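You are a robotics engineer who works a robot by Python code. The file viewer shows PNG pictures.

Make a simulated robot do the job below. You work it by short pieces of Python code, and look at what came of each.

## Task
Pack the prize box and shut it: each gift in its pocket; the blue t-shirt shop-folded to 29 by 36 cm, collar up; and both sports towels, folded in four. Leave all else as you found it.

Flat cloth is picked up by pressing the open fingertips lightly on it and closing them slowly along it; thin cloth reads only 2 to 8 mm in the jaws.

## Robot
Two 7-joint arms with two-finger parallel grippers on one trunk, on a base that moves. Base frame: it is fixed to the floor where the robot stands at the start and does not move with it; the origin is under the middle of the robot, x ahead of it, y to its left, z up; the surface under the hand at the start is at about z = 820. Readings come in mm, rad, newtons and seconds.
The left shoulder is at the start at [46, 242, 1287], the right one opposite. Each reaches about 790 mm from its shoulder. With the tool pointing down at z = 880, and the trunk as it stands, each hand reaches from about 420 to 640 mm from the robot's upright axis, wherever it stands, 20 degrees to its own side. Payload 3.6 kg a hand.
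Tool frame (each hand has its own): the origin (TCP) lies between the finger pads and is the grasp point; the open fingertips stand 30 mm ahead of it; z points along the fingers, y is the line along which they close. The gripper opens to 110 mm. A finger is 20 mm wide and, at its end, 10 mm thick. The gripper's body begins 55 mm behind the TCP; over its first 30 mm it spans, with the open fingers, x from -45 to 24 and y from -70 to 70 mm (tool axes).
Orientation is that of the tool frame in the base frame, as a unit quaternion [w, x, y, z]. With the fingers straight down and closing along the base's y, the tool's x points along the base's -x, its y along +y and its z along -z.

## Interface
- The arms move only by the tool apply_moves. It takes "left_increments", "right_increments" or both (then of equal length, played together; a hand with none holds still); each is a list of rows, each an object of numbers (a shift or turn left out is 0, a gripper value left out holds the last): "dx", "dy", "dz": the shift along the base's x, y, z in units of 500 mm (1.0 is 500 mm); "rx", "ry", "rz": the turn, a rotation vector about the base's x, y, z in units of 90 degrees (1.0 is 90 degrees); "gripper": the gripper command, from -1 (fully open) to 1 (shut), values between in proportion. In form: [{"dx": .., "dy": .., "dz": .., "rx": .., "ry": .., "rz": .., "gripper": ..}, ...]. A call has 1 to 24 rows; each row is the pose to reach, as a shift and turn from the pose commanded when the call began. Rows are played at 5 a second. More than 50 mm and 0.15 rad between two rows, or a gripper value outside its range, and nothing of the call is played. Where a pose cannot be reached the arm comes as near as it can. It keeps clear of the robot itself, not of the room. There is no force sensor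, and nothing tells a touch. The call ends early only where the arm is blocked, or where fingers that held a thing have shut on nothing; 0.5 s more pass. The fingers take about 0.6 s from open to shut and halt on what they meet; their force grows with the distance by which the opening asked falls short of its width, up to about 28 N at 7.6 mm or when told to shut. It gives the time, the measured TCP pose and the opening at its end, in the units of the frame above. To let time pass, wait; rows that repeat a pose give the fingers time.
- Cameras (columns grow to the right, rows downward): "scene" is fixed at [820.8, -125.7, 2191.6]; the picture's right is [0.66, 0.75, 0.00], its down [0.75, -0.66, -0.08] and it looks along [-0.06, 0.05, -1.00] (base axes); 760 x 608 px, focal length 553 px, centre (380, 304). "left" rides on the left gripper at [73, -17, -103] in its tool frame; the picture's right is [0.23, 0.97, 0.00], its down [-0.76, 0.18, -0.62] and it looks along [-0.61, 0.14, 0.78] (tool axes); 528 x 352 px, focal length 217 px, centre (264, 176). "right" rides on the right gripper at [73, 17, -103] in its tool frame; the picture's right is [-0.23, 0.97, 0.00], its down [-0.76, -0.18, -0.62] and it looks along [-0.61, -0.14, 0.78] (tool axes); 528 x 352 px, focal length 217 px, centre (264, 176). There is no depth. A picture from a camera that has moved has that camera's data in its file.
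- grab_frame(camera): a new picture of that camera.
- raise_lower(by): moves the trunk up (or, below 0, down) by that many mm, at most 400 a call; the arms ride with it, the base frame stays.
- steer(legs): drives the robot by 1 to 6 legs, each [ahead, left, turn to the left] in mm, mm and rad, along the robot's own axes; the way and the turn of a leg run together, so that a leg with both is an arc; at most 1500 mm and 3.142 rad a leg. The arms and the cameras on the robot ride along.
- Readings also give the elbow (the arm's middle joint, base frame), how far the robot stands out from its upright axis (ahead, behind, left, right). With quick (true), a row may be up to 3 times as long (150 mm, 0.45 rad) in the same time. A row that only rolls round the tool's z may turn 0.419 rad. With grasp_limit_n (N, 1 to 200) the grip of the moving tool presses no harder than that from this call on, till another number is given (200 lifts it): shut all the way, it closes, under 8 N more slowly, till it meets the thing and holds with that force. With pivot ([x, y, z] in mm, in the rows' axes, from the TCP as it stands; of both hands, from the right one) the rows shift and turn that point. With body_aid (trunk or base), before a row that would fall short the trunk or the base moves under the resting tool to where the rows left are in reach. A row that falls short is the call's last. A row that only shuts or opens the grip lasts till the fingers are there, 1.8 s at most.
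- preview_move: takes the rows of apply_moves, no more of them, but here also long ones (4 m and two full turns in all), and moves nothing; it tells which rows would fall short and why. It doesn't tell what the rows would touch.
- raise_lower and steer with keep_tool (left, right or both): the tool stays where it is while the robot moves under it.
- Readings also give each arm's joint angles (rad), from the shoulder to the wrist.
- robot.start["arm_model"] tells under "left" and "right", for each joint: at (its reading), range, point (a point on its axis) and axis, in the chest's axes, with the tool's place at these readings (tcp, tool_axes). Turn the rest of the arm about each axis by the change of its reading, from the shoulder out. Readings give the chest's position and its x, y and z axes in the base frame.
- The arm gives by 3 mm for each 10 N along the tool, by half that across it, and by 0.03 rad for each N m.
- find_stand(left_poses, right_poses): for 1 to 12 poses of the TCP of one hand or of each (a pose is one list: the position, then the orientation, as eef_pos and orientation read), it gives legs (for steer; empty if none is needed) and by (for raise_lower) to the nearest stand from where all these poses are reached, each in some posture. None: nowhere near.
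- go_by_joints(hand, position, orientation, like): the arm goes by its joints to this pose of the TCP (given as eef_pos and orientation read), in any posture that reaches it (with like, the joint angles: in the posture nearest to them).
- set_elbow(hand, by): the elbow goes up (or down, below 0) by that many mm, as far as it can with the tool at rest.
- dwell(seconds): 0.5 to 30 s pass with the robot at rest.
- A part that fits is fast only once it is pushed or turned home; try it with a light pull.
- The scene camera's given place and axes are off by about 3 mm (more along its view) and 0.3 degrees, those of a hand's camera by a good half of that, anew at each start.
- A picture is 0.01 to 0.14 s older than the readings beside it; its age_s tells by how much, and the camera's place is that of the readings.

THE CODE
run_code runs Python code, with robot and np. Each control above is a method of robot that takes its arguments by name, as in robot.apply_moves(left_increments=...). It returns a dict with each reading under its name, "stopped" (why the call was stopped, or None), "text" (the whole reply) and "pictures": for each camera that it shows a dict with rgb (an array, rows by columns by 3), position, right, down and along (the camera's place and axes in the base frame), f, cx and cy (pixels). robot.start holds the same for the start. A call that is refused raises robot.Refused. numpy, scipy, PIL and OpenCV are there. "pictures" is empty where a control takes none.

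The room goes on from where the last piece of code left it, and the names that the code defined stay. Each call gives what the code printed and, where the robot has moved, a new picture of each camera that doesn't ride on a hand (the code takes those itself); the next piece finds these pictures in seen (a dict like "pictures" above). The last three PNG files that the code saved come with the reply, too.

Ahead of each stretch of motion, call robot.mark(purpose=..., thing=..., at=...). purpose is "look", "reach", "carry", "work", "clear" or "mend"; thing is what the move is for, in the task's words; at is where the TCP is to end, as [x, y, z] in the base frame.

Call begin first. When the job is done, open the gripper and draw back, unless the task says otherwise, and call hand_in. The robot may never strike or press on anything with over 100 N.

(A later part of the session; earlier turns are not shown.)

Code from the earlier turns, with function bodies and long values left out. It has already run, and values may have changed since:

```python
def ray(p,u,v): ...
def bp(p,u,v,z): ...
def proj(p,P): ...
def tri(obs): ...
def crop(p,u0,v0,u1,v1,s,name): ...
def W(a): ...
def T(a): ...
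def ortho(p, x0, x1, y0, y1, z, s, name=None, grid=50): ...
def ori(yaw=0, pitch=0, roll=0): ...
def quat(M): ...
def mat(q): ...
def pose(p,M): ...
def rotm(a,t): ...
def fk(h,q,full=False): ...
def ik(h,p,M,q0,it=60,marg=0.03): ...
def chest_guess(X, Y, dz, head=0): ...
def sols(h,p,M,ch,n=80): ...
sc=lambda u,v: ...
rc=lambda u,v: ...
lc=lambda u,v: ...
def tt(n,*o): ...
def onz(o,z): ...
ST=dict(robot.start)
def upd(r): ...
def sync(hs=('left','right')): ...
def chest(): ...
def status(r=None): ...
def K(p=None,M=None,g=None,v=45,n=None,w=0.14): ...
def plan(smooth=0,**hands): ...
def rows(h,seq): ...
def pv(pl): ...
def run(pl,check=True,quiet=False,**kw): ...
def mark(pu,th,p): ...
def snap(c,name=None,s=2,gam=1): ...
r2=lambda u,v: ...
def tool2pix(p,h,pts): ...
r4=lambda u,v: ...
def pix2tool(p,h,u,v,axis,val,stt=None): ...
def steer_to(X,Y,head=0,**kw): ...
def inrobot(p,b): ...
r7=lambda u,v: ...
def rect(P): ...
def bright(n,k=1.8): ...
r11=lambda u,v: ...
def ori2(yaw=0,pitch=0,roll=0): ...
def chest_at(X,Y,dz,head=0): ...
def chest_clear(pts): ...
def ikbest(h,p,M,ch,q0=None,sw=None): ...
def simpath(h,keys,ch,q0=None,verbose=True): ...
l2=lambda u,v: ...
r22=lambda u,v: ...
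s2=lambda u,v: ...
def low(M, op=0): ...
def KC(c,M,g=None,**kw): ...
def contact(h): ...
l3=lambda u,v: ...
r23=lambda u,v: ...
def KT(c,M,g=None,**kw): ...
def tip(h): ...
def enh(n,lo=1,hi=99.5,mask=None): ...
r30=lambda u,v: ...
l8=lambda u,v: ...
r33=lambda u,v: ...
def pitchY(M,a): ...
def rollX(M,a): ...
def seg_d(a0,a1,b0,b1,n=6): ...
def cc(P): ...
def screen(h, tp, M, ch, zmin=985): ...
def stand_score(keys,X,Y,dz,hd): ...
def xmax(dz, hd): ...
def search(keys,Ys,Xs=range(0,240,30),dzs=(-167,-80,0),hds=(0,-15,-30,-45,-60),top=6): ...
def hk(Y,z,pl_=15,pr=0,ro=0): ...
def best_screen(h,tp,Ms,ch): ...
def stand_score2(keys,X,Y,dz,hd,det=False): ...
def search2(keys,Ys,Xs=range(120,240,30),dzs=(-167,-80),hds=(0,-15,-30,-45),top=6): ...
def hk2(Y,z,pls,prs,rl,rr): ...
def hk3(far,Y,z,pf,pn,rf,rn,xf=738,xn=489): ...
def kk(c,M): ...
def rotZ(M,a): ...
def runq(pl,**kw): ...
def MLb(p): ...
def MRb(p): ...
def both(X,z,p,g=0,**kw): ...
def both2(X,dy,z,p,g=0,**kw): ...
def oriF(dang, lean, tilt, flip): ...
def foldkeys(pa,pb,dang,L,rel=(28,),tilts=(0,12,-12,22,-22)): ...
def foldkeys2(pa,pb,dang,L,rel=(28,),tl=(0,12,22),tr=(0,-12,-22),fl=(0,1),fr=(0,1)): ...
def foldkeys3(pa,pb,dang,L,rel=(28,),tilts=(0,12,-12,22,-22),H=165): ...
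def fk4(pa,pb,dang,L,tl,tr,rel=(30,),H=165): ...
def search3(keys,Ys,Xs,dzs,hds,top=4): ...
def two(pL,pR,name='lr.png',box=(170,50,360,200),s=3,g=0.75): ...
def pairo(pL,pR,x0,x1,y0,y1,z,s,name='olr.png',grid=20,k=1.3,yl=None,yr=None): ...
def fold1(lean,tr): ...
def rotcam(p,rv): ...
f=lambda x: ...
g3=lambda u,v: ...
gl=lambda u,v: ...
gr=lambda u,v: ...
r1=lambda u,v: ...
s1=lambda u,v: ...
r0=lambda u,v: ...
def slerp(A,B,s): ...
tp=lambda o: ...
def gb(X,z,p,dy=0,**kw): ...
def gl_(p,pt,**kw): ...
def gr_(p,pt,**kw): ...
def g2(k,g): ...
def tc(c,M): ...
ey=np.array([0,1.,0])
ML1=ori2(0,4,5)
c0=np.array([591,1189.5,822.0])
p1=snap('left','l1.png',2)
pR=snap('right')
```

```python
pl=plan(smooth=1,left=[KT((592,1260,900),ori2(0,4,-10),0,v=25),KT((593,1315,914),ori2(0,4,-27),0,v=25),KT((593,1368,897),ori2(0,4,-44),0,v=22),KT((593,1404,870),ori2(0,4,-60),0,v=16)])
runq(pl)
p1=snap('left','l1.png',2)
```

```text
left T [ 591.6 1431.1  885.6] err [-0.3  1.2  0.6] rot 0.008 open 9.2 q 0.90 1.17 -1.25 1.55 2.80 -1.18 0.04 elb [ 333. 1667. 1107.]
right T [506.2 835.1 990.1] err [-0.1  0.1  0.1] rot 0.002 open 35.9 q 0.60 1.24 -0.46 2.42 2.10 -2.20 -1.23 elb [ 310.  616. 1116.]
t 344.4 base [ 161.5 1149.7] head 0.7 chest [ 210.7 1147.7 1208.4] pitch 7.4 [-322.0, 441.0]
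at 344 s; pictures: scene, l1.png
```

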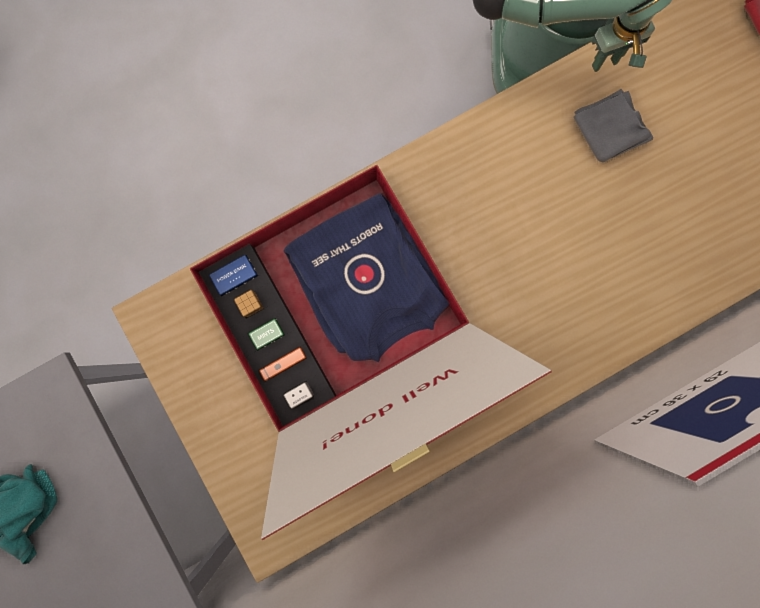

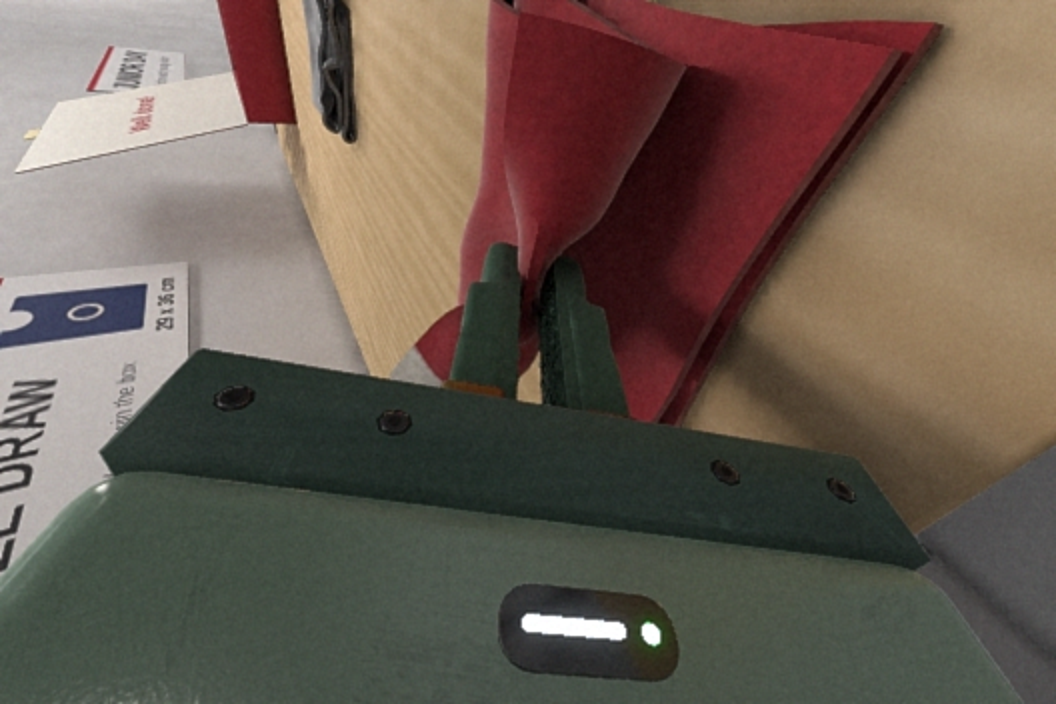

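```python
pS=snap('scene'); ortho(pS,480,700,1250,1480,830,3,'o2.png',20)
ortho(p1,480,720,1250,1500,825,3.5,'o.png',20)
pR=snap('right','r1.png',1)
```

```text
at 345 s; pictures: o2.png, o.png, r1.png
```

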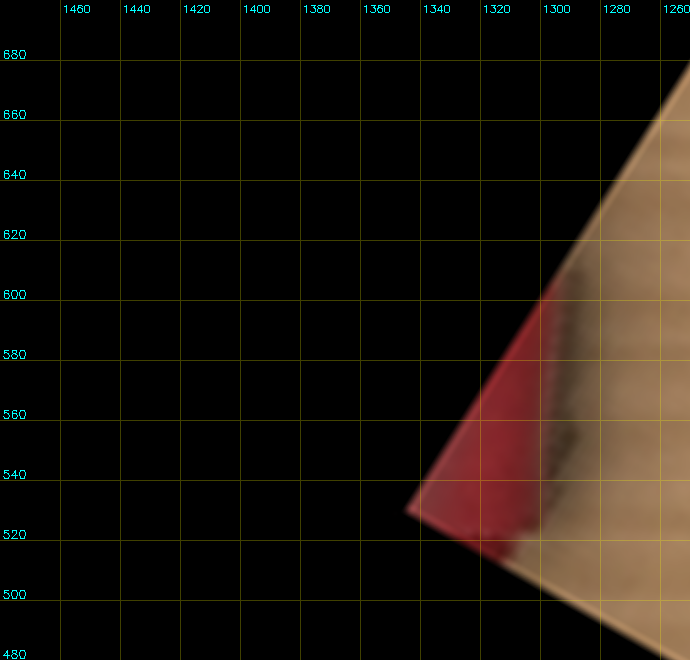

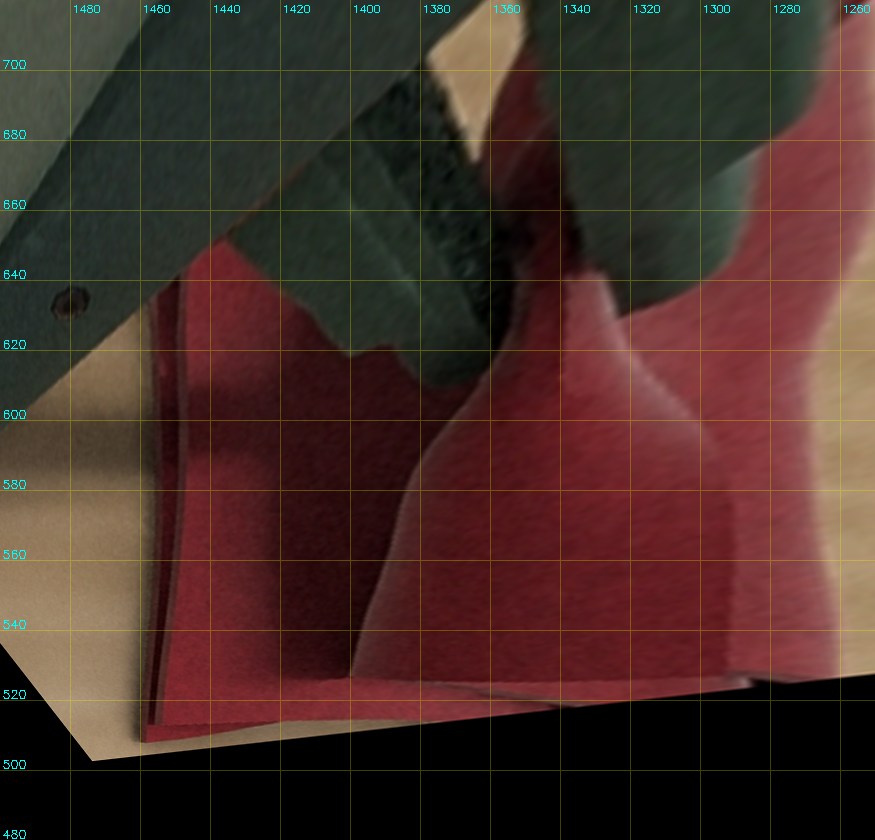

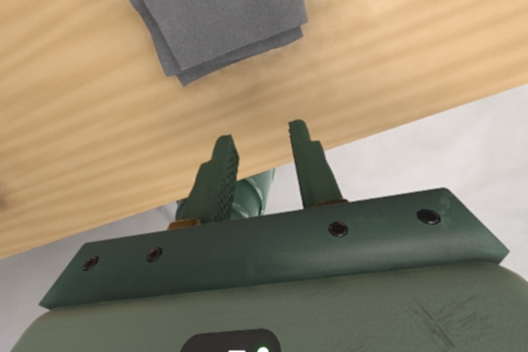

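```python
Me=ori2(0,4,-61)
runq(plan(left=[KT((593,1414,859),Me,0,v=8)]),quiet=True)
mark('clear','red sports towel',(593,1490,915))
runq(plan(left=[KT((593,1418,861),Me,26,n=3),KT((593,1450,870),Me,34,v=11),KT((593,1470,898),ori2(0,4,-50),36,v=20)]))
p1=snap('left','l1.png',2)
```

```text
left T [ 591.1 1494.5  917.4] err [-0.5  1.5  0.2] rot 0.003 open 34.3 q 0.73 1.26 -0.89 1.58 2.61 -1.38 0.29 elb [ 307. 1681. 1120.]
right T [506.3 835.3 990. ] err [-0.   0.2  0. ] rot 0.002 open 35.9 q 0.60 1.24 -0.46 2.42 2.09 -2.20 -1.23 elb [ 310.  616. 1116.]
t 347.6 base [ 161.4 1149.7] head 0.7 chest [ 210.7 1147.9 1208.5] pitch 7.4 [-322.0, 441.0]
at 348 s; pictures: scene, l1.png
```

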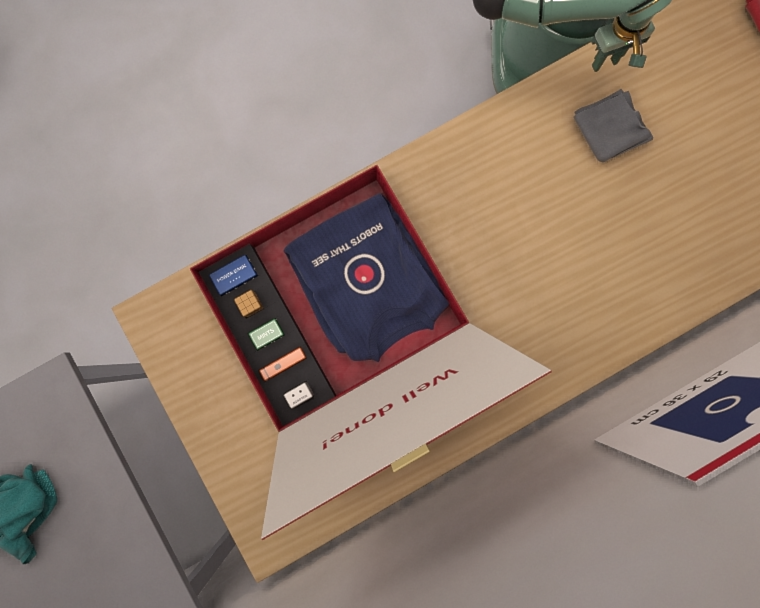

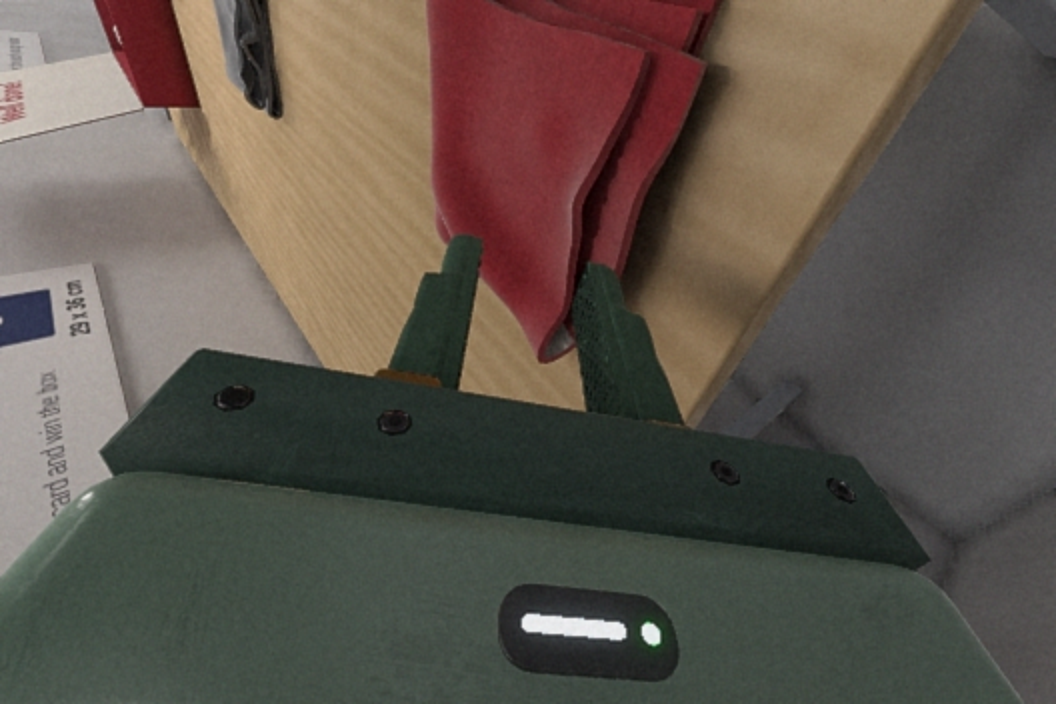

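```python
ortho(p1,480,720,1280,1520,830,3.5,'o0.png',20)
mark('reach','both sports towels',(592,1325,855))
ML2=ori2(0,4,6); MR2=ori(177,4,6)
pl=plan(smooth=1,left=[KT((593,1400,915),ori2(0,4,-22),40,v=40),KT((592,1328,895),ML2,44,v=40)],right=[KT((585,808,935),ori(174,4,3),40,v=40),KT((630,785,895),MR2,44,v=40)])
run(pl)
pL=snap('left','l1.png',2);pR=snap('right','r1.png',2)
pairo(pL,pR,490,730,0,0,828,3,name='olr.png',yl=(1280,1490),yr=(730,940))
```

```text
left T [ 589.7 1326.3  924.8] err [-0.2  1.4  0. ] rot 0.004 open 43.2 q 1.33 0.71 -1.43 2.01 1.87 -2.06 1.97 elb [ 465. 1573. 1116.]
right T [627.5 782.  924.7] err [-0.4  0.1 -0.1] rot 0.003 open 44.8 q 0.60 0.91 -0.35 1.80 1.88 -2.21 -1.85 elb [ 350.  668. 1040.]
t 349.7 base [ 161.4 1149.7] head 0.8 chest [ 210.6 1148.1 1208. ] pitch 7.4 [-322.0, 441.0]
at 350 s; pictures: scene, ol.png, or.png, olr.png
```

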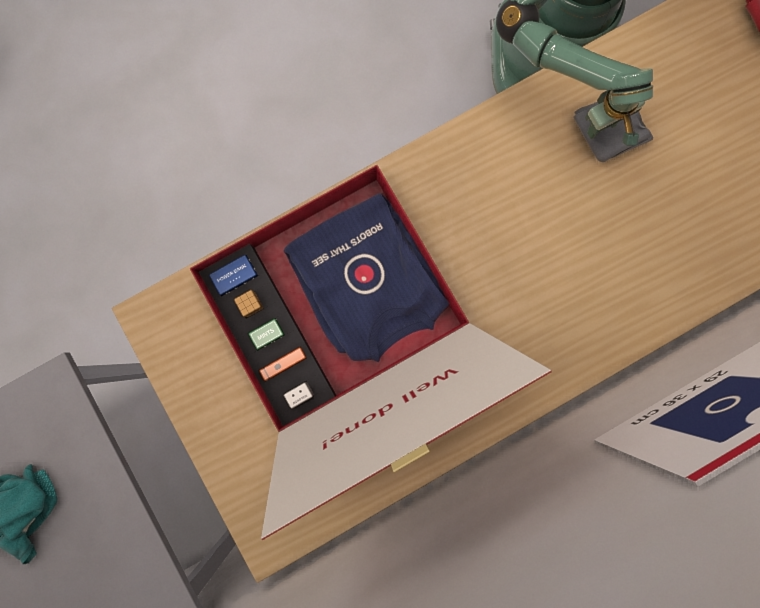

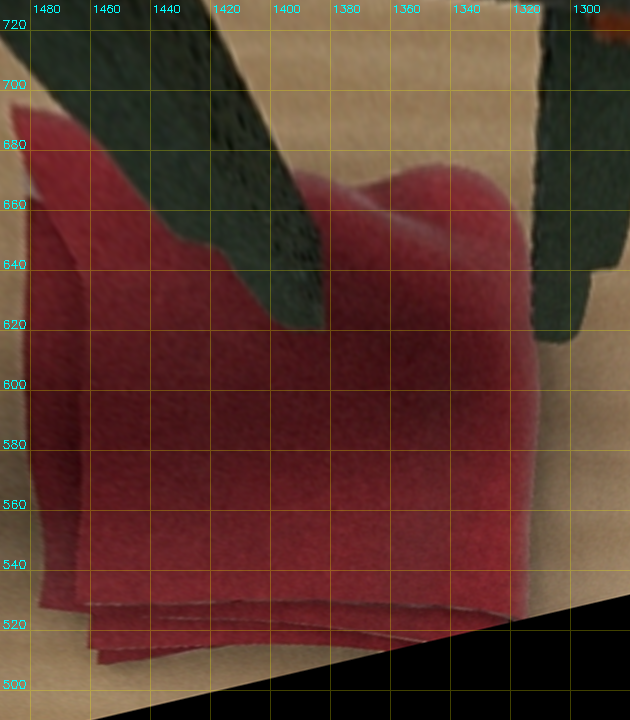

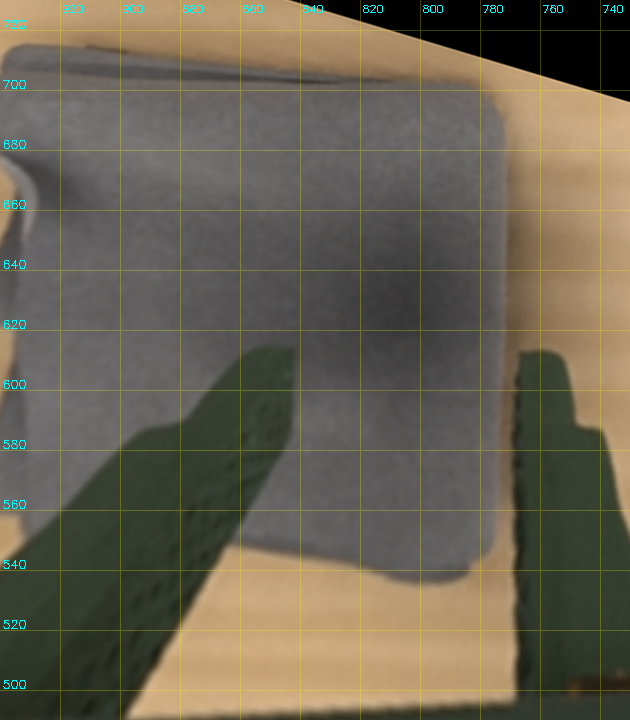

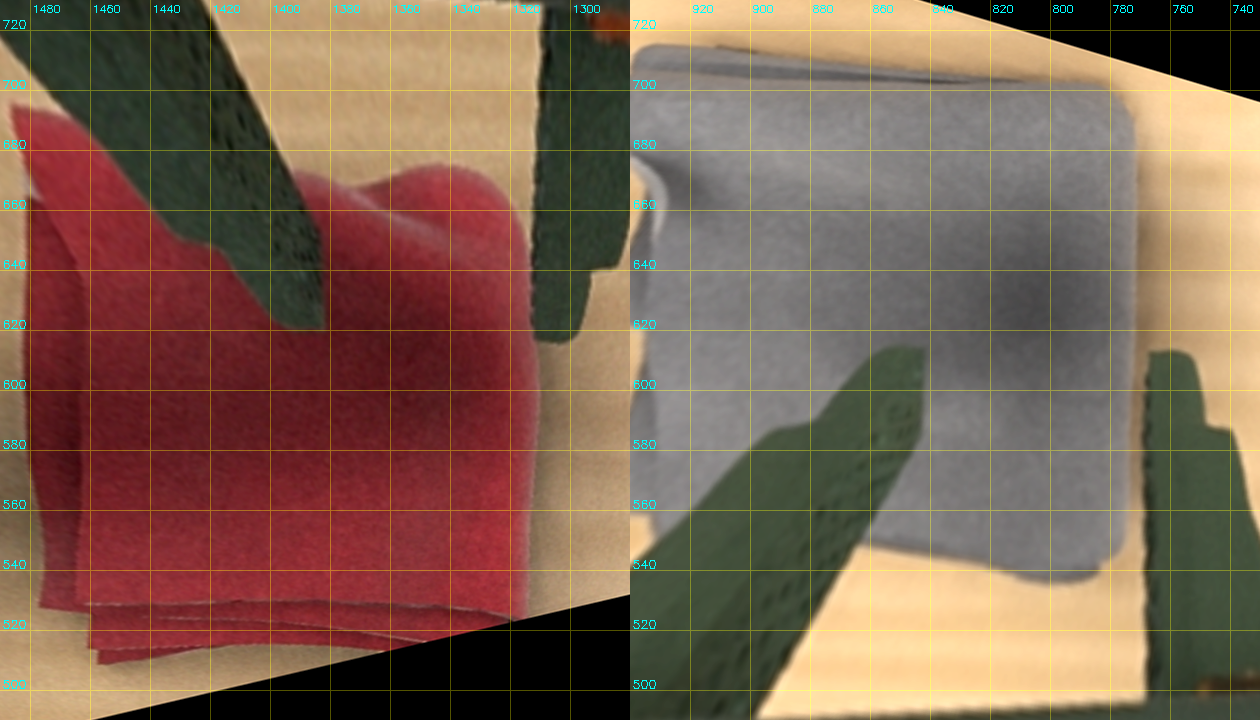

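```python
def nosek(h,gap,press=2.8,g=None,dz=0,**kw):
    X,Yi,z0,yaw={'left':(593,1362.5,821.7,0),'right':(628,825,824.2,178)}[h]
    r=min(np.arcsin(9.3/(gap+10)),np.radians(20))
    c=np.array([X,Yi-gap/2*np.cos(r),z0+9.3-press-gap/2*np.sin(r)+dz])
    return KT(c,ori(yaw,4,np.degrees(r)),gap if g is None else g,**kw)
run(plan(**{h:[nosek(h,56,dz=24,v=30),nosek(h,56,v=8)] for h in ('left','right')}))
print(tip('left'),tip('right'))
pL=snap('left');pR=snap('right');two(pL,pR,'t0.png',(130,0,420,230),2,1)
runq(plan(**{h:[nosek(h,42,n=3),nosek(h,30,n=3)] for h in ('left','right')}))
print(tip('left'),tip('right'))
pL=snap('left','l1.png',2);pR=snap('right','r1.png',2)
```

```text
left T [ 590.5 1331.7  857.1] err [-0.4  1.1  3.2] rot 0.010 open 56.7 q 1.18 0.67 -1.46 1.91 1.64 -1.97 1.86 elb [ 455. 1563. 1079.]
right T [626.  792.8 861.5] err [ 0.1 -0.3  5.1] rot 0.010 open 55.9 q 0.47 0.78 -0.29 1.72 1.67 -2.07 -2.05 elb [ 336.  693. 1001.]
t 351.2 base [ 161.4 1149.7] head 0.7 chest [ 209.1 1147.7 1208.8] pitch 7.3 [-322.0, 441.0]
[ 592.7 1336.2  827.5] [628.3 797.2 831.9]
left T [ 590.6 1339.9  857.4] err [-0.3 -1.1  3.6] rot 0.006 open 29.7 q 1.22 0.65 -1.51 1.90 1.68 -2.06 1.93 elb [ 462. 1558. 1083.]
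right T [626.2 801.5 861.5] err [ 0.3 -1.9  5.2] rot 0.009 open 30.5 q 0.45 0.77 -0.26 1.71 1.72 -2.03 -2.09 elb [334. 694. 999.]
t 352.7 base [ 161.4 1149.6] head 0.7 chest [ 209.2 1147.3 1208.5] pitch 7.3 [-322.0, 441.0]
[ 592.8 1346.9  828.3] [628.4 808.6 832.4]
at 353 s; pictures: scene, t0.png, l1.png, r1.png
```

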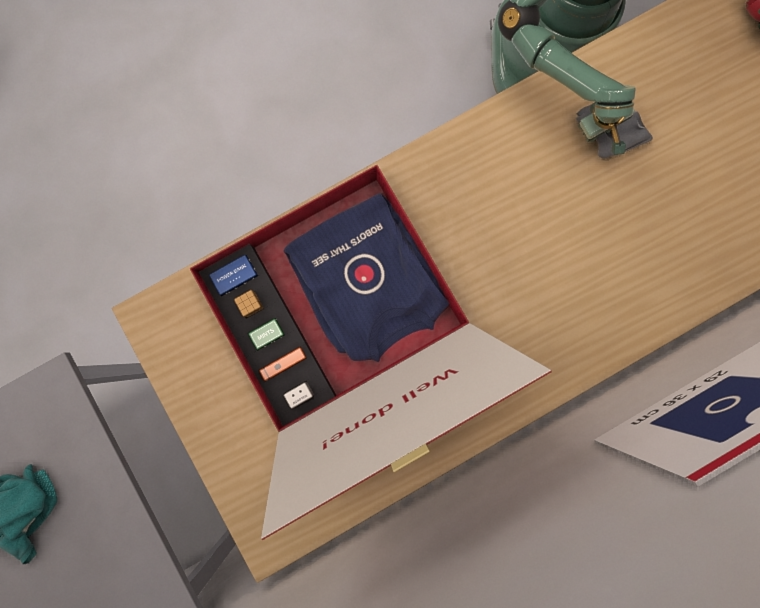

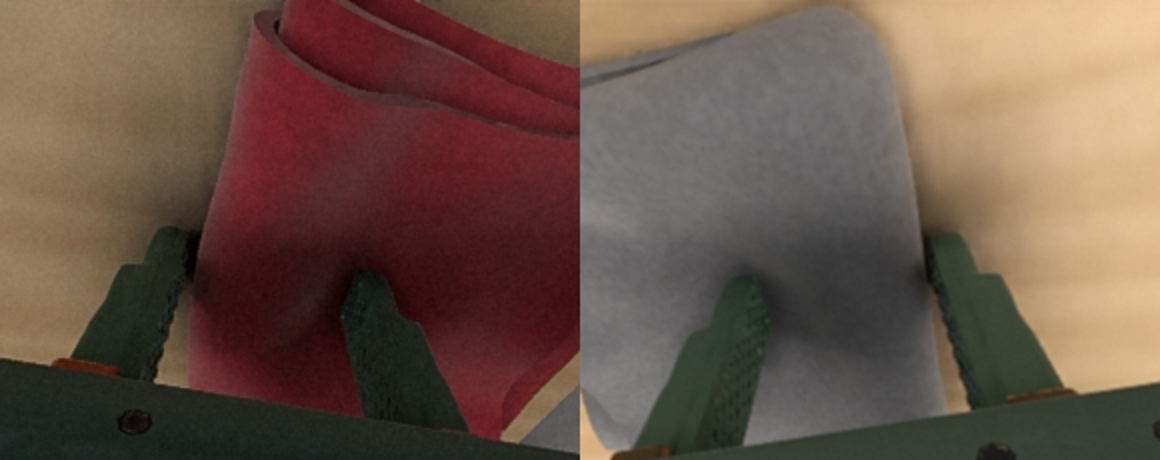

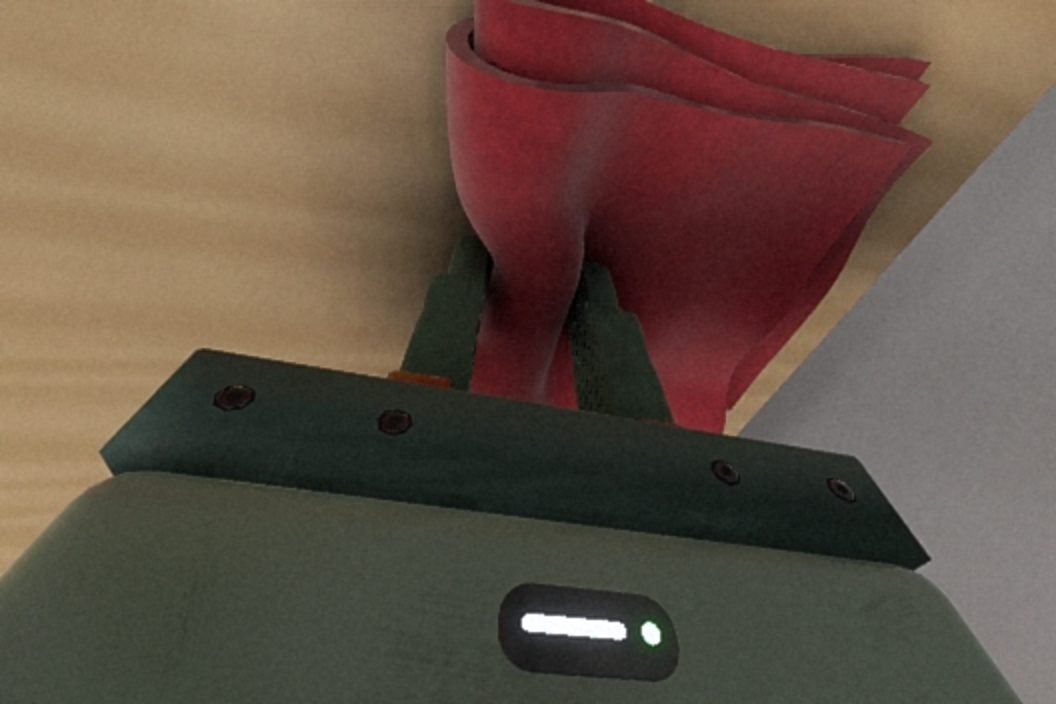

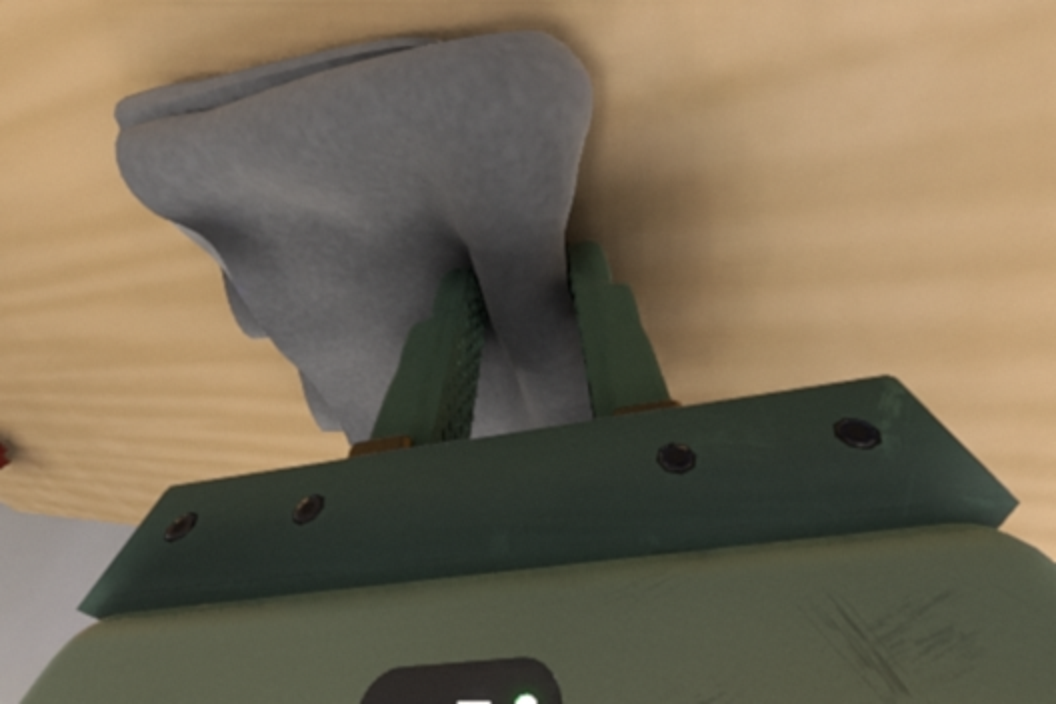

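```python
runq(plan(**{h:[nosek(h,20,n=3,press=2.5),nosek(h,16,g=0,n=3,press=2),nosek(h,16,g=0,dz=0.8,n=2,press=2)] for h in ('left','right')}))
pL=snap('left');pR=snap('right');two(pL,pR,'t0.png',(50,0,480,230),2,1)
mark('carry','both sports towels',(575,180,895))
runq(plan(left=[KT((593,1358,845),ori(0,4,18),0,v=8),KT((593,1370,880),ori(0,4,12),0,v=16)],right=[KT((628,820,848),ori(178,4,18),0,v=8),KT((628,832,883),ori(178,4,12),0,v=16)]))
pL=snap('left','l1.png',2);pR=snap('right','r1.png',2)
```

```text
left T [ 590.3 1344.   858.1] err [-0.6 -0.7  2.9] rot 0.004 open 15.4 q 1.26 0.60 -1.59 1.87 1.74 -2.16 2.03 elb [ 473. 1545. 1089.]
right T [625.7 805.4 861.9] err [-0.2 -1.8  4.2] rot 0.010 open 15.9 q 0.43 0.77 -0.21 1.67 1.79 -1.99 -2.15 elb [330. 694. 996.]
t 354.4 base [ 161.4 1149.7] head 0.7 chest [ 209.1 1147.5 1208.5] pitch 7.3 [-322.0, 441.0]
left T [ 590.3 1364.9  909.1] err [-0.6  1.1 -0.2] rot 0.006 open 14.3 q 1.31 0.76 -1.47 2.01 1.83 -2.12 1.94 elb [ 454. 1587. 1114.]
right T [625.5 825.7 912.2] err [-0.4 -0.  -0.1] rot 0.002 open 13.8 q 0.58 0.84 -0.37 1.83 1.87 -2.15 -1.84 elb [ 353.  681. 1023.]
t 356.2 base [ 161.4 1149.7] head 0.7 chest [ 210.9 1147.6 1207.6] pitch 7.5 [-322.0, 441.0]
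at 356 s; pictures: scene, t0.png, l1.png, r1.png
```

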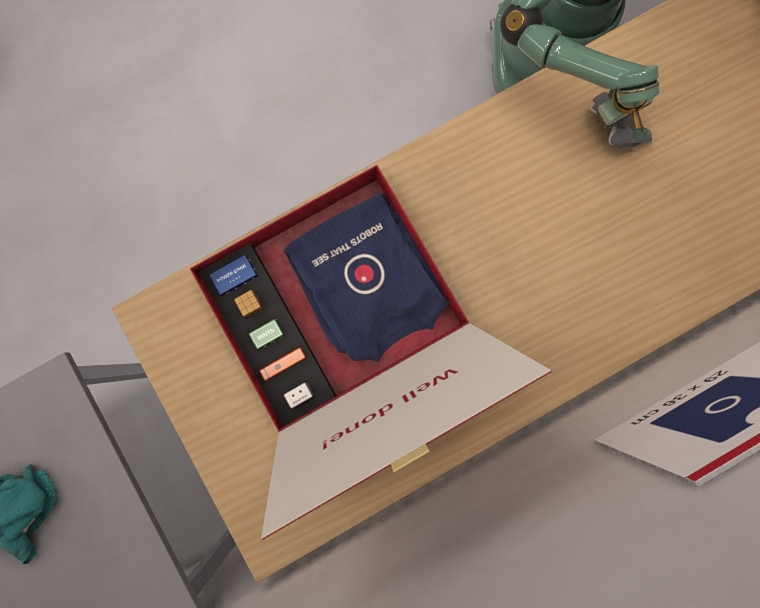

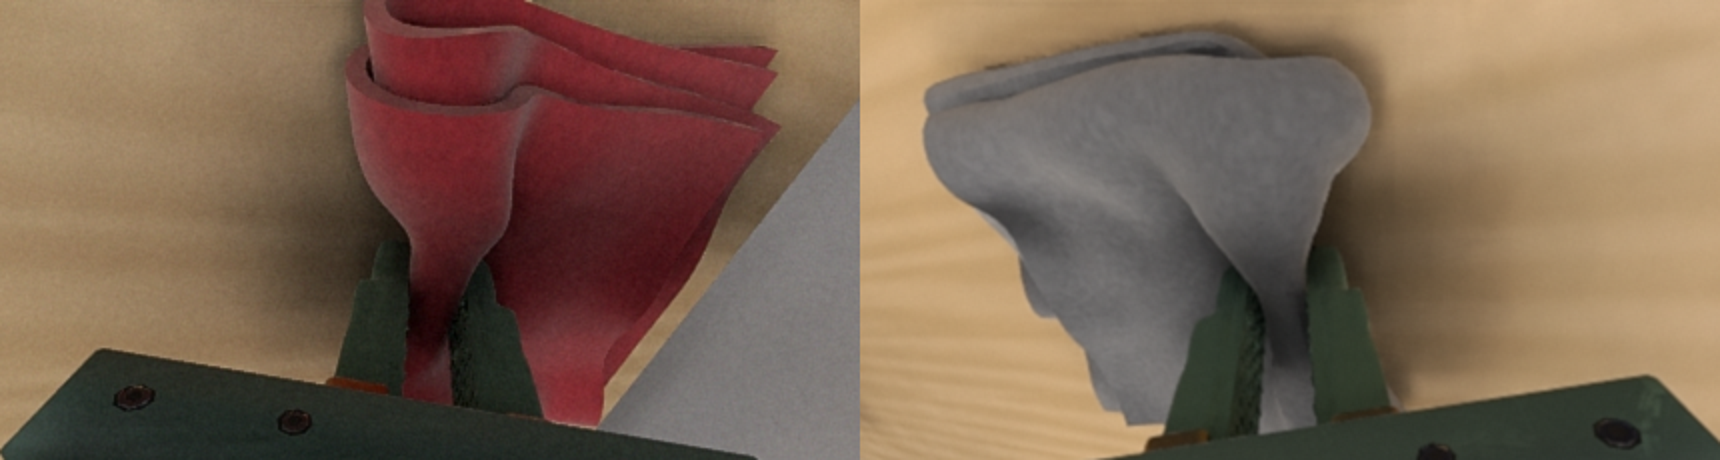

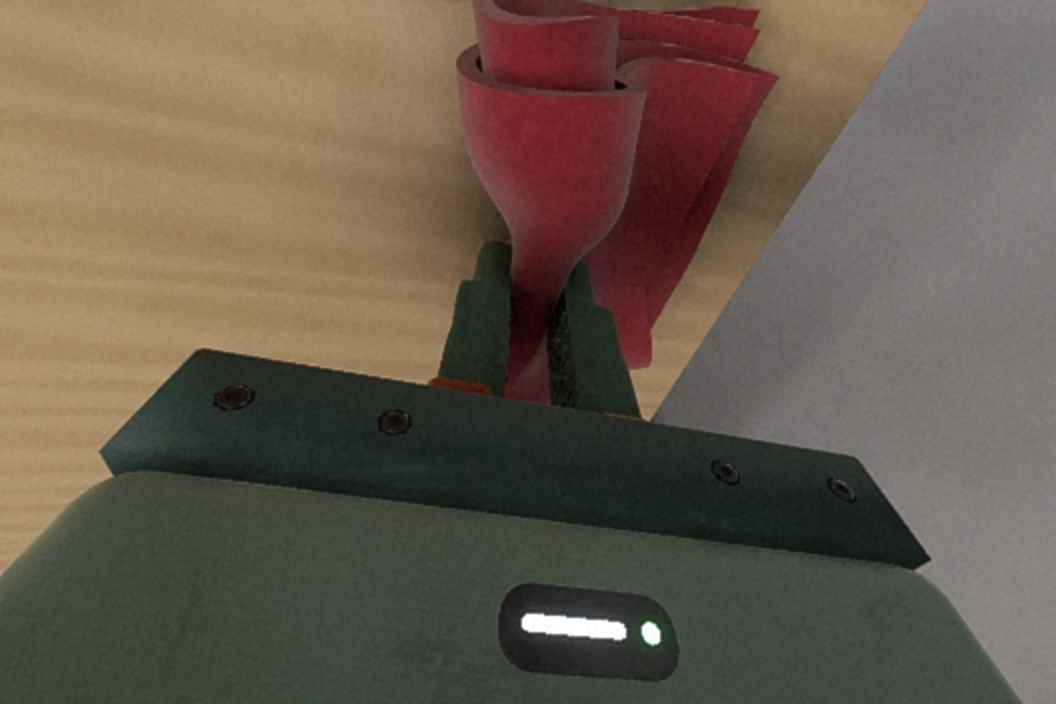

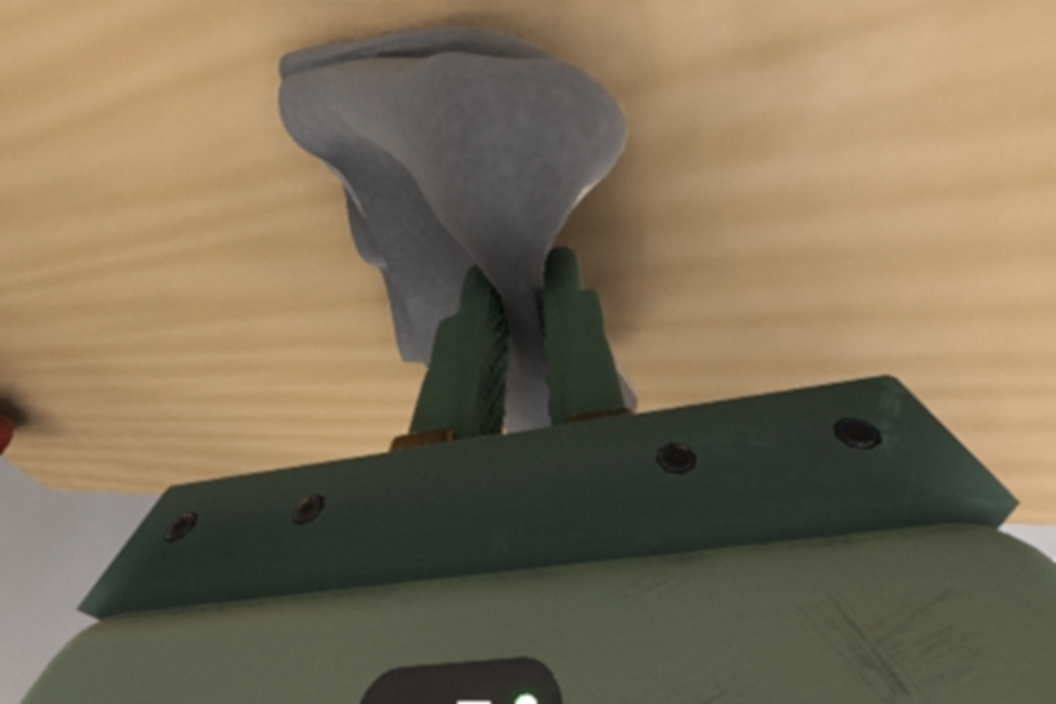

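```python
for BX in (185,210):
    print('BX',BX)
    chA=chest_at(161,1150,-81); chB=chest_at(BX,100,-81)
    for h,y0,x0,dy,yw0,yw1 in (('left',1370,593,80,0,-90),('right',832,628,-80,178,88)):
        keys=[tc((x0,y0,880),ori(yw0,4,12)),tc((x0,y0+45,965),ori(yw0,6,6)),tc((161+480,1150+dy,1085),ori(yw1,22,0))]
        w,c,out=simpath(h,keys,chA,np.array(ST[h+'_joint angles']));q=out[-1][0]
        keys=[tc((BX+480,100+dy,1085),ori(yw1,22,0)),tc((665,100+dy,985),ori(yw1,25,0)),tc((620,100+dy,920),ori(yw1,25,0)),tc((580,100+dy,872),ori(yw1,15,0)),tc((560,100+dy,980),ori(yw1,15,0))]
        w2,c2,out=simpath(h,keys,chB,q);print(w,c,w2,c2)
```

```text
BX 185
l [ 591. 1364.  909.] ep 0 er 0.00 q 1.32 0.77 -1.46 2.02 1.84 -2.12 1.96 elb [ 458. 1587. 1113.] chest 196
l [ 590. 1412.  995.] ep 0 er 0.00 q 1.44 1.00 -1.33 2.14 2.04 -2.11 1.83 elb [ 420. 1638. 1160.] chest 210
l [ 630. 1230. 1113.] ep 0 er 0.00 q 1.58 0.42 -1.15 2.00 2.18 -2.49 0.81 elb [ 526. 1496. 1179.] chest 160
l [ 654.  180. 1113.] ep 0 er 0.00 q 1.58 0.42 -1.15 2.00 2.18 -2.49 0.81 elb [ 550.  446. 1179.] chest 160
l [ 652.  180. 1012.] ep 0 er 0.00 q 1.22 0.41 -1.11 2.07 1.76 -2.47 0.70 elb [ 522.  443. 1075.] chest 136
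l [607. 180. 947.] ep 0 er 0.00 q 1.02 0.44 -1.17 2.19 1.54 -2.43 0.72 elb [ 488.  451. 1026.] chest 94
l [572. 180. 901.] ep 0 er 0.00 q 0.93 0.45 -1.20 2.16 1.58 -2.38 0.70 elb [ 470.  454. 1006.] chest 94
l [ 552.  180. 1009.] ep 0 er 0.00 q 1.33 0.46 -1.26 2.31 2.13 -2.52 1.11 elb [ 530.  455. 1105.] chest 69
0.06364033468201763 159.84316726149186 0.24696220540516822 68.93470522722899
r [626. 826. 909.] ep 0 er 0.00 q 0.59 0.83 -0.37 1.82 1.86 -2.15 -1.86 elb [ 352.  686. 1020.] chest 287
r [625. 874. 995.] ep 0 er 0.00 q 0.93 0.87 -0.63 1.98 2.10 -2.36 -1.42 elb [ 401.  682. 1071.] chest 269
r [ 630. 1070. 1113.] ep 0 er 0.00 q 1.71 0.47 -1.29 2.00 2.11 -2.26 0.73 elb [ 523.  793. 1213.] chest 160
r [ 654.   20. 1113.] ep 0 er 0.00 q 1.71 0.47 -1.29 2.00 2.11 -2.26 0.73 elb [ 547. -257. 1213.] chest 160
r [ 652.   20. 1012.] ep 0 er 0.00 q 1.41 0.48 -1.32 2.07 1.71 -2.19 0.68 elb [ 534. -261. 1127.] chest 136
r [607.  20. 947.] ep 0 er 0.00 q 1.26 0.50 -1.42 2.19 1.51 -2.17 0.77 elb [ 515. -267. 1083.] chest 94
r [572.  20. 901.] ep 0 er 0.00 q 1.17 0.51 -1.45 2.16 1.55 -2.11 0.74 elb [ 503. -268. 1060.] chest 94
r [ 552.   20. 1009.] ep 0 er 0.00 q 1.49 0.49 -1.41 2.31 2.01 -2.25 1.02 elb [ 538. -264. 1147.] chest 69
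0.14804907803699902 160.45043682267402 0.1175508143377986 68.90697117738662
BX 210
l [ 591. 1364.  909.] ep 0 er 0.00 q 1.32 0.77 -1.46 2.02 1.84 -2.12 1.96 elb [ 458. 1587. 1113.] chest 196
l [ 590. 1412.  995.] ep 0 er 0.00 q 1.44 1.00 -1.33 2.14 2.04 -2.11 1.83 elb [ 420. 1638. 1160.] chest 210
l [ 630. 1230. 1113.] ep 0 er 0.00 q 1.58 0.42 -1.15 2.00 2.18 -2.49 0.81 elb [ 526. 1496. 1179.] chest 160
l [ 679.  180. 1113.] ep 0 er 0.00 q 1.58 0.42 -1.15 2.00 2.18 -2.49 0.81 elb [ 575.  446. 1179.] chest 160
l [ 652.  180. 1012.] ep 0 er 0.00 q 1.26 0.44 -1.18 2.16 1.82 -2.47 0.82 elb [ 549.  451. 1086.] chest 111
l [607. 180. 947.] ep 0 er 0.00 q 1.06 0.46 -1.26 2.27 1.59 -2.45 0.85 elb [ 517.  457. 1035.] chest 69
l [572. 180. 901.] ep 0 er 0.00 q 0.96 0.47 -1.28 2.24 1.60 -2.38 0.81 elb [ 498.  459. 1012.] chest 70
l [ 552.  180. 1009.] ep 0 er 0.00 q 1.37 0.45 -1.32 2.39 2.15 -2.50 1.20 elb [ 559.  453. 1115.] chest 45
0.06364033468201763 159.84316726149186 0.2619649605239478 44.6113193901062
r [626. 826. 909.] ep 0 er 0.00 q 0.59 0.83 -0.37 1.82 1.86 -2.15 -1.86 elb [ 352.  686. 1020.] chest 287
r [625. 874. 995.] ep 0 er 0.00 q 0.93 0.87 -0.63 1.98 2.10 -2.36 -1.42 elb [ 401.  682. 1071.] chest 269
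r [ 630. 1070. 1113.] ep 0 er 0.00 q 1.71 0.47 -1.29 2.00 2.11 -2.26 0.73 elb [ 523.  793. 1213.] chest 160
r [ 679.   20. 1113.] ep 0 er 0.00 q 1.71 0.47 -1.29 2.00 2.11 -2.26 0.73 elb [ 572. -257. 1213.] chest 160
r [ 652.   20. 1012.] ep 0 er 0.00 q 1.45 0.50 -1.37 2.16 1.75 -2.21 0.79 elb [ 560. -265. 1135.] chest 111
r [607.  20. 947.] ep 0 er 0.00 q 1.29 0.51 -1.48 2.27 1.54 -2.20 0.89 elb [ 543. -267. 1089.] chest 69
r [572.  20. 901.] ep 0 er 0.00 q 1.19 0.51 -1.51 2.24 1.56 -2.12 0.84 elb [ 529. -269. 1063.] chest 70
r [ 552.   20. 1009.] ep 0 er 0.00 q 1.53 0.48 -1.45 2.39 2.03 -2.24 1.12 elb [ 566. -260. 1155.] chest 45
0.14804907803699902 160.45043682267402 0.14246801563691308 44.57150909603983
at 356 s; pictures: none, as the robot has not moved
```

```python
pl=plan(smooth=1,left=[KT((593,1400,935),ori(0,4,8),0,v=22),KT((597,1395,1005),ori(-12,7,4),0,v=28),KT((641,1230,1085),ori(-90,22,0),0,v=28,w=0.14)],
 right=[KT((628,862,938),ori(178,4,8),0,v=22),KT((630,895,1005),ori(166,7,4),0,v=28),KT((641,1070,1085),ori(88,22,0),0,v=28,w=0.14)])
runq(pl)
pL=snap('left','l1.png',2);pR=snap('right','r1.png',2)
```

```text
left T [ 629.4 1231.6 1112.6] err [-0.3  1.6 -0.2] rot 0.006 open 13.2 q 1.59 0.44 -1.17 1.99 2.15 -2.42 0.75 elb [ 520. 1500. 1185.]
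right T [ 630.2 1070.6 1113.2] err [0.4 0.6 0.4] rot 0.004 open 12.7 q 1.73 0.47 -1.33 1.99 2.10 -2.21 0.71 elb [ 524.  792. 1222.]
t 360.0 base [ 161.4 1149.7] head 0.7 chest [ 210.7 1147.9 1208.7] pitch 7.4 [-322.0, 441.0]
at 361 s; pictures: scene, l1.png, r1.png
```

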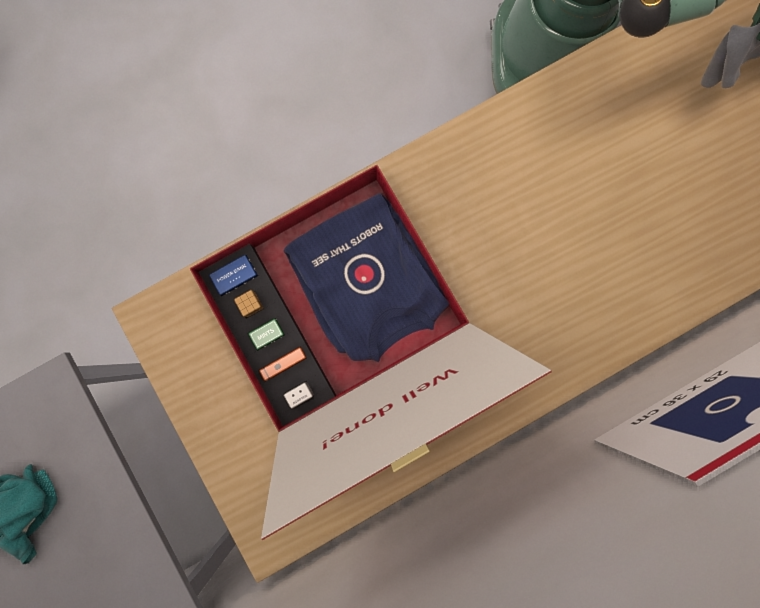

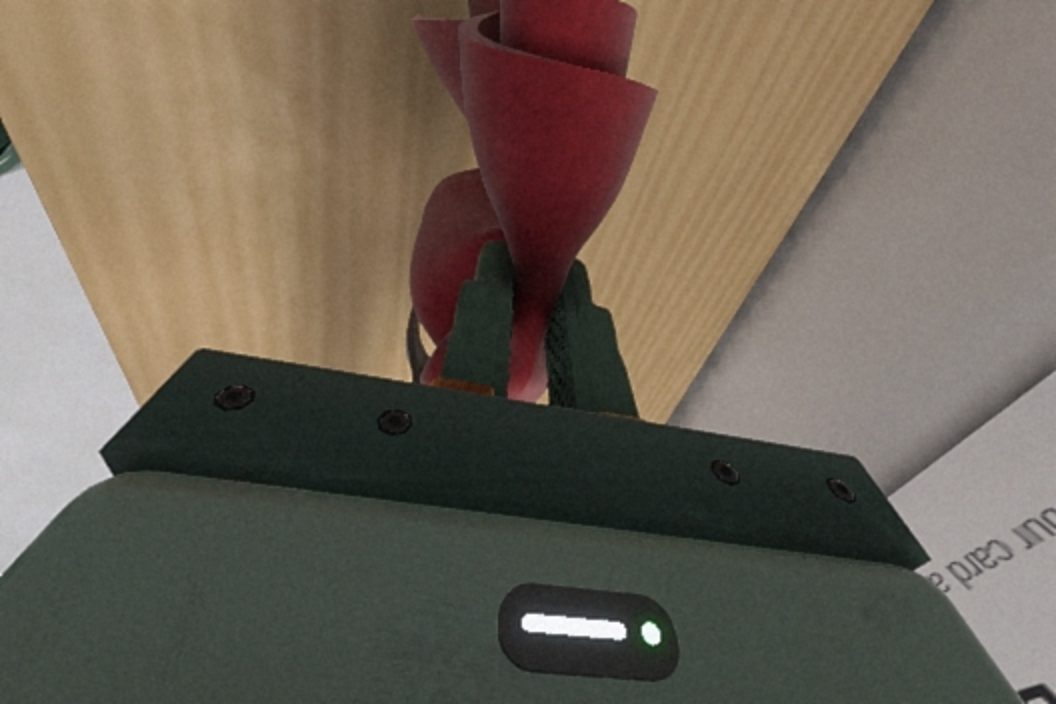

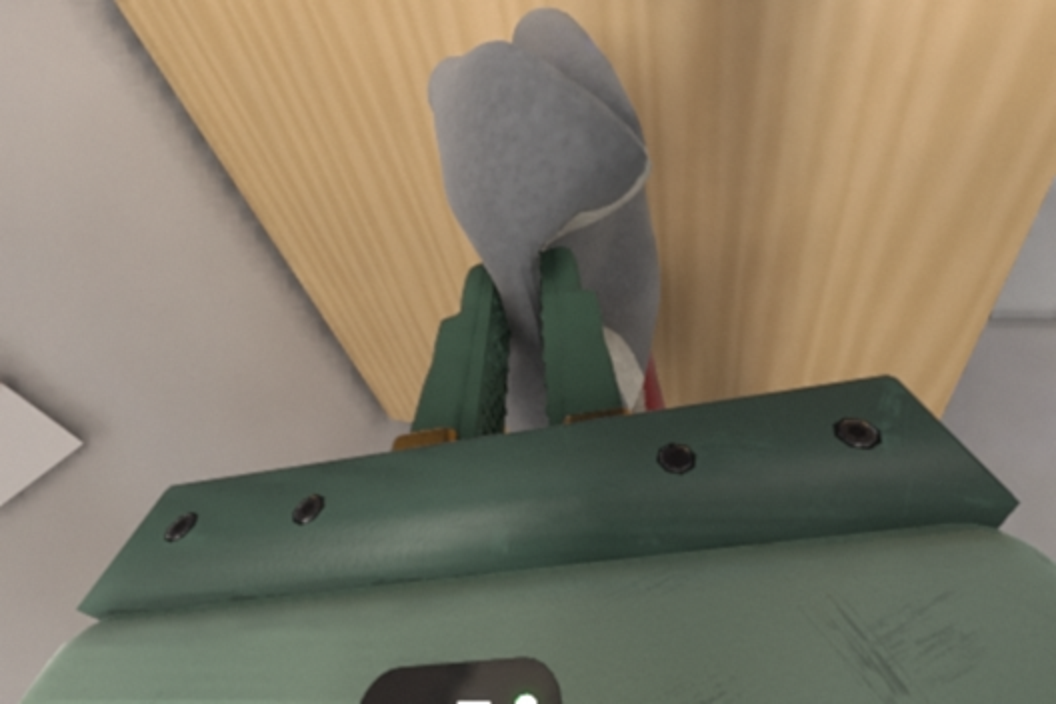

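```python
pS=snap('scene');crop(pS,680,0,760,110,8,'c.png');bright('c.png',1.4)
for uv in [(703,85),(712,87),(730,87),(735,75)]:
    print(uv,[onz((pS,)+uv,z).round() for z in (930,960,990,1020)])
print(tip('right'),tip('left'))
for uv in [(275,5),(218,35),(327,130)]:
    print('R',uv,[onz((pR,)+uv,z).round() for z in (930,960,990,1020)])
```

```text
(703, 85) [array([ 663., 1019.,  930.]), array([667., 996., 960.]), array([671., 973., 990.]), array([ 675.,  950., 1020.])]
(712, 87) [array([ 678., 1035.,  930.]), array([ 682., 1012.,  960.]), array([685., 988., 990.]), array([ 689.,  965., 1020.])]
(730, 87) [array([ 699., 1072.,  930.]), array([ 702., 1048.,  960.]), array([ 705., 1024.,  990.]), array([ 708.,  999., 1020.])]
(735, 75) [array([ 680., 1098.,  930.]), array([ 683., 1073.,  960.]), array([ 687., 1049.,  990.]), array([ 690., 1024., 1020.])]
[ 641.3 1070.5 1085.3] [ 640.6 1231.4 1084.8]
R (275, 5) [array([ 671., 1003.,  930.]), array([ 660., 1002.,  960.]), array([ 649., 1002.,  990.]), array([ 639., 1001., 1020.])]
R (218, 35) [array([ 750., 1013.,  930.]), array([ 730., 1012.,  960.]), array([ 711., 1010.,  990.]), array([ 691., 1008., 1020.])]
R (327, 130) [array([ 631., 1153.,  930.]), array([ 625., 1136.,  960.]), array([ 618., 1118.,  990.]), array([ 612., 1101., 1020.])]
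at 361 s; pictures: c.png
```

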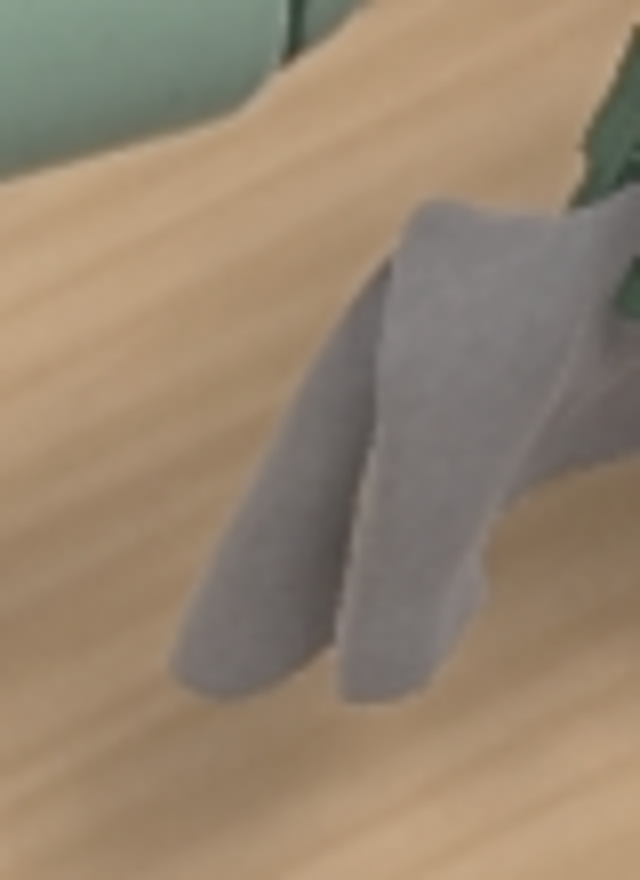

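```python
steer_to(188,100,0)
pL=snap('left','l1.png',2);pR=snap('right','r1.png',2)
print(tip('left'),tip('right'))
```

```text
left T [ 656.5  191.5 1112.7] err [0. 0. 0.] rot 0.000 open 13.2 q 1.59 0.43 -1.18 1.99 2.15 -2.42 0.76 elb [ 549.  460. 1187.]
right T [ 655.9   30.3 1112.6] err [0. 0. 0.] rot 0.000 open 12.7 q 1.73 0.48 -1.32 2.00 2.09 -2.21 0.71 elb [ 547. -250. 1221.]
t 367.5 base [191.  107.7] head 0.1 chest [ 237.2  110.2 1208.7] pitch 7.4 [-322.0, 441.0]
[ 667.7  191.4 1084.9] [ 667.1   30.4 1084.8]
at 368 s; pictures: scene, l1.png, r1.png
```

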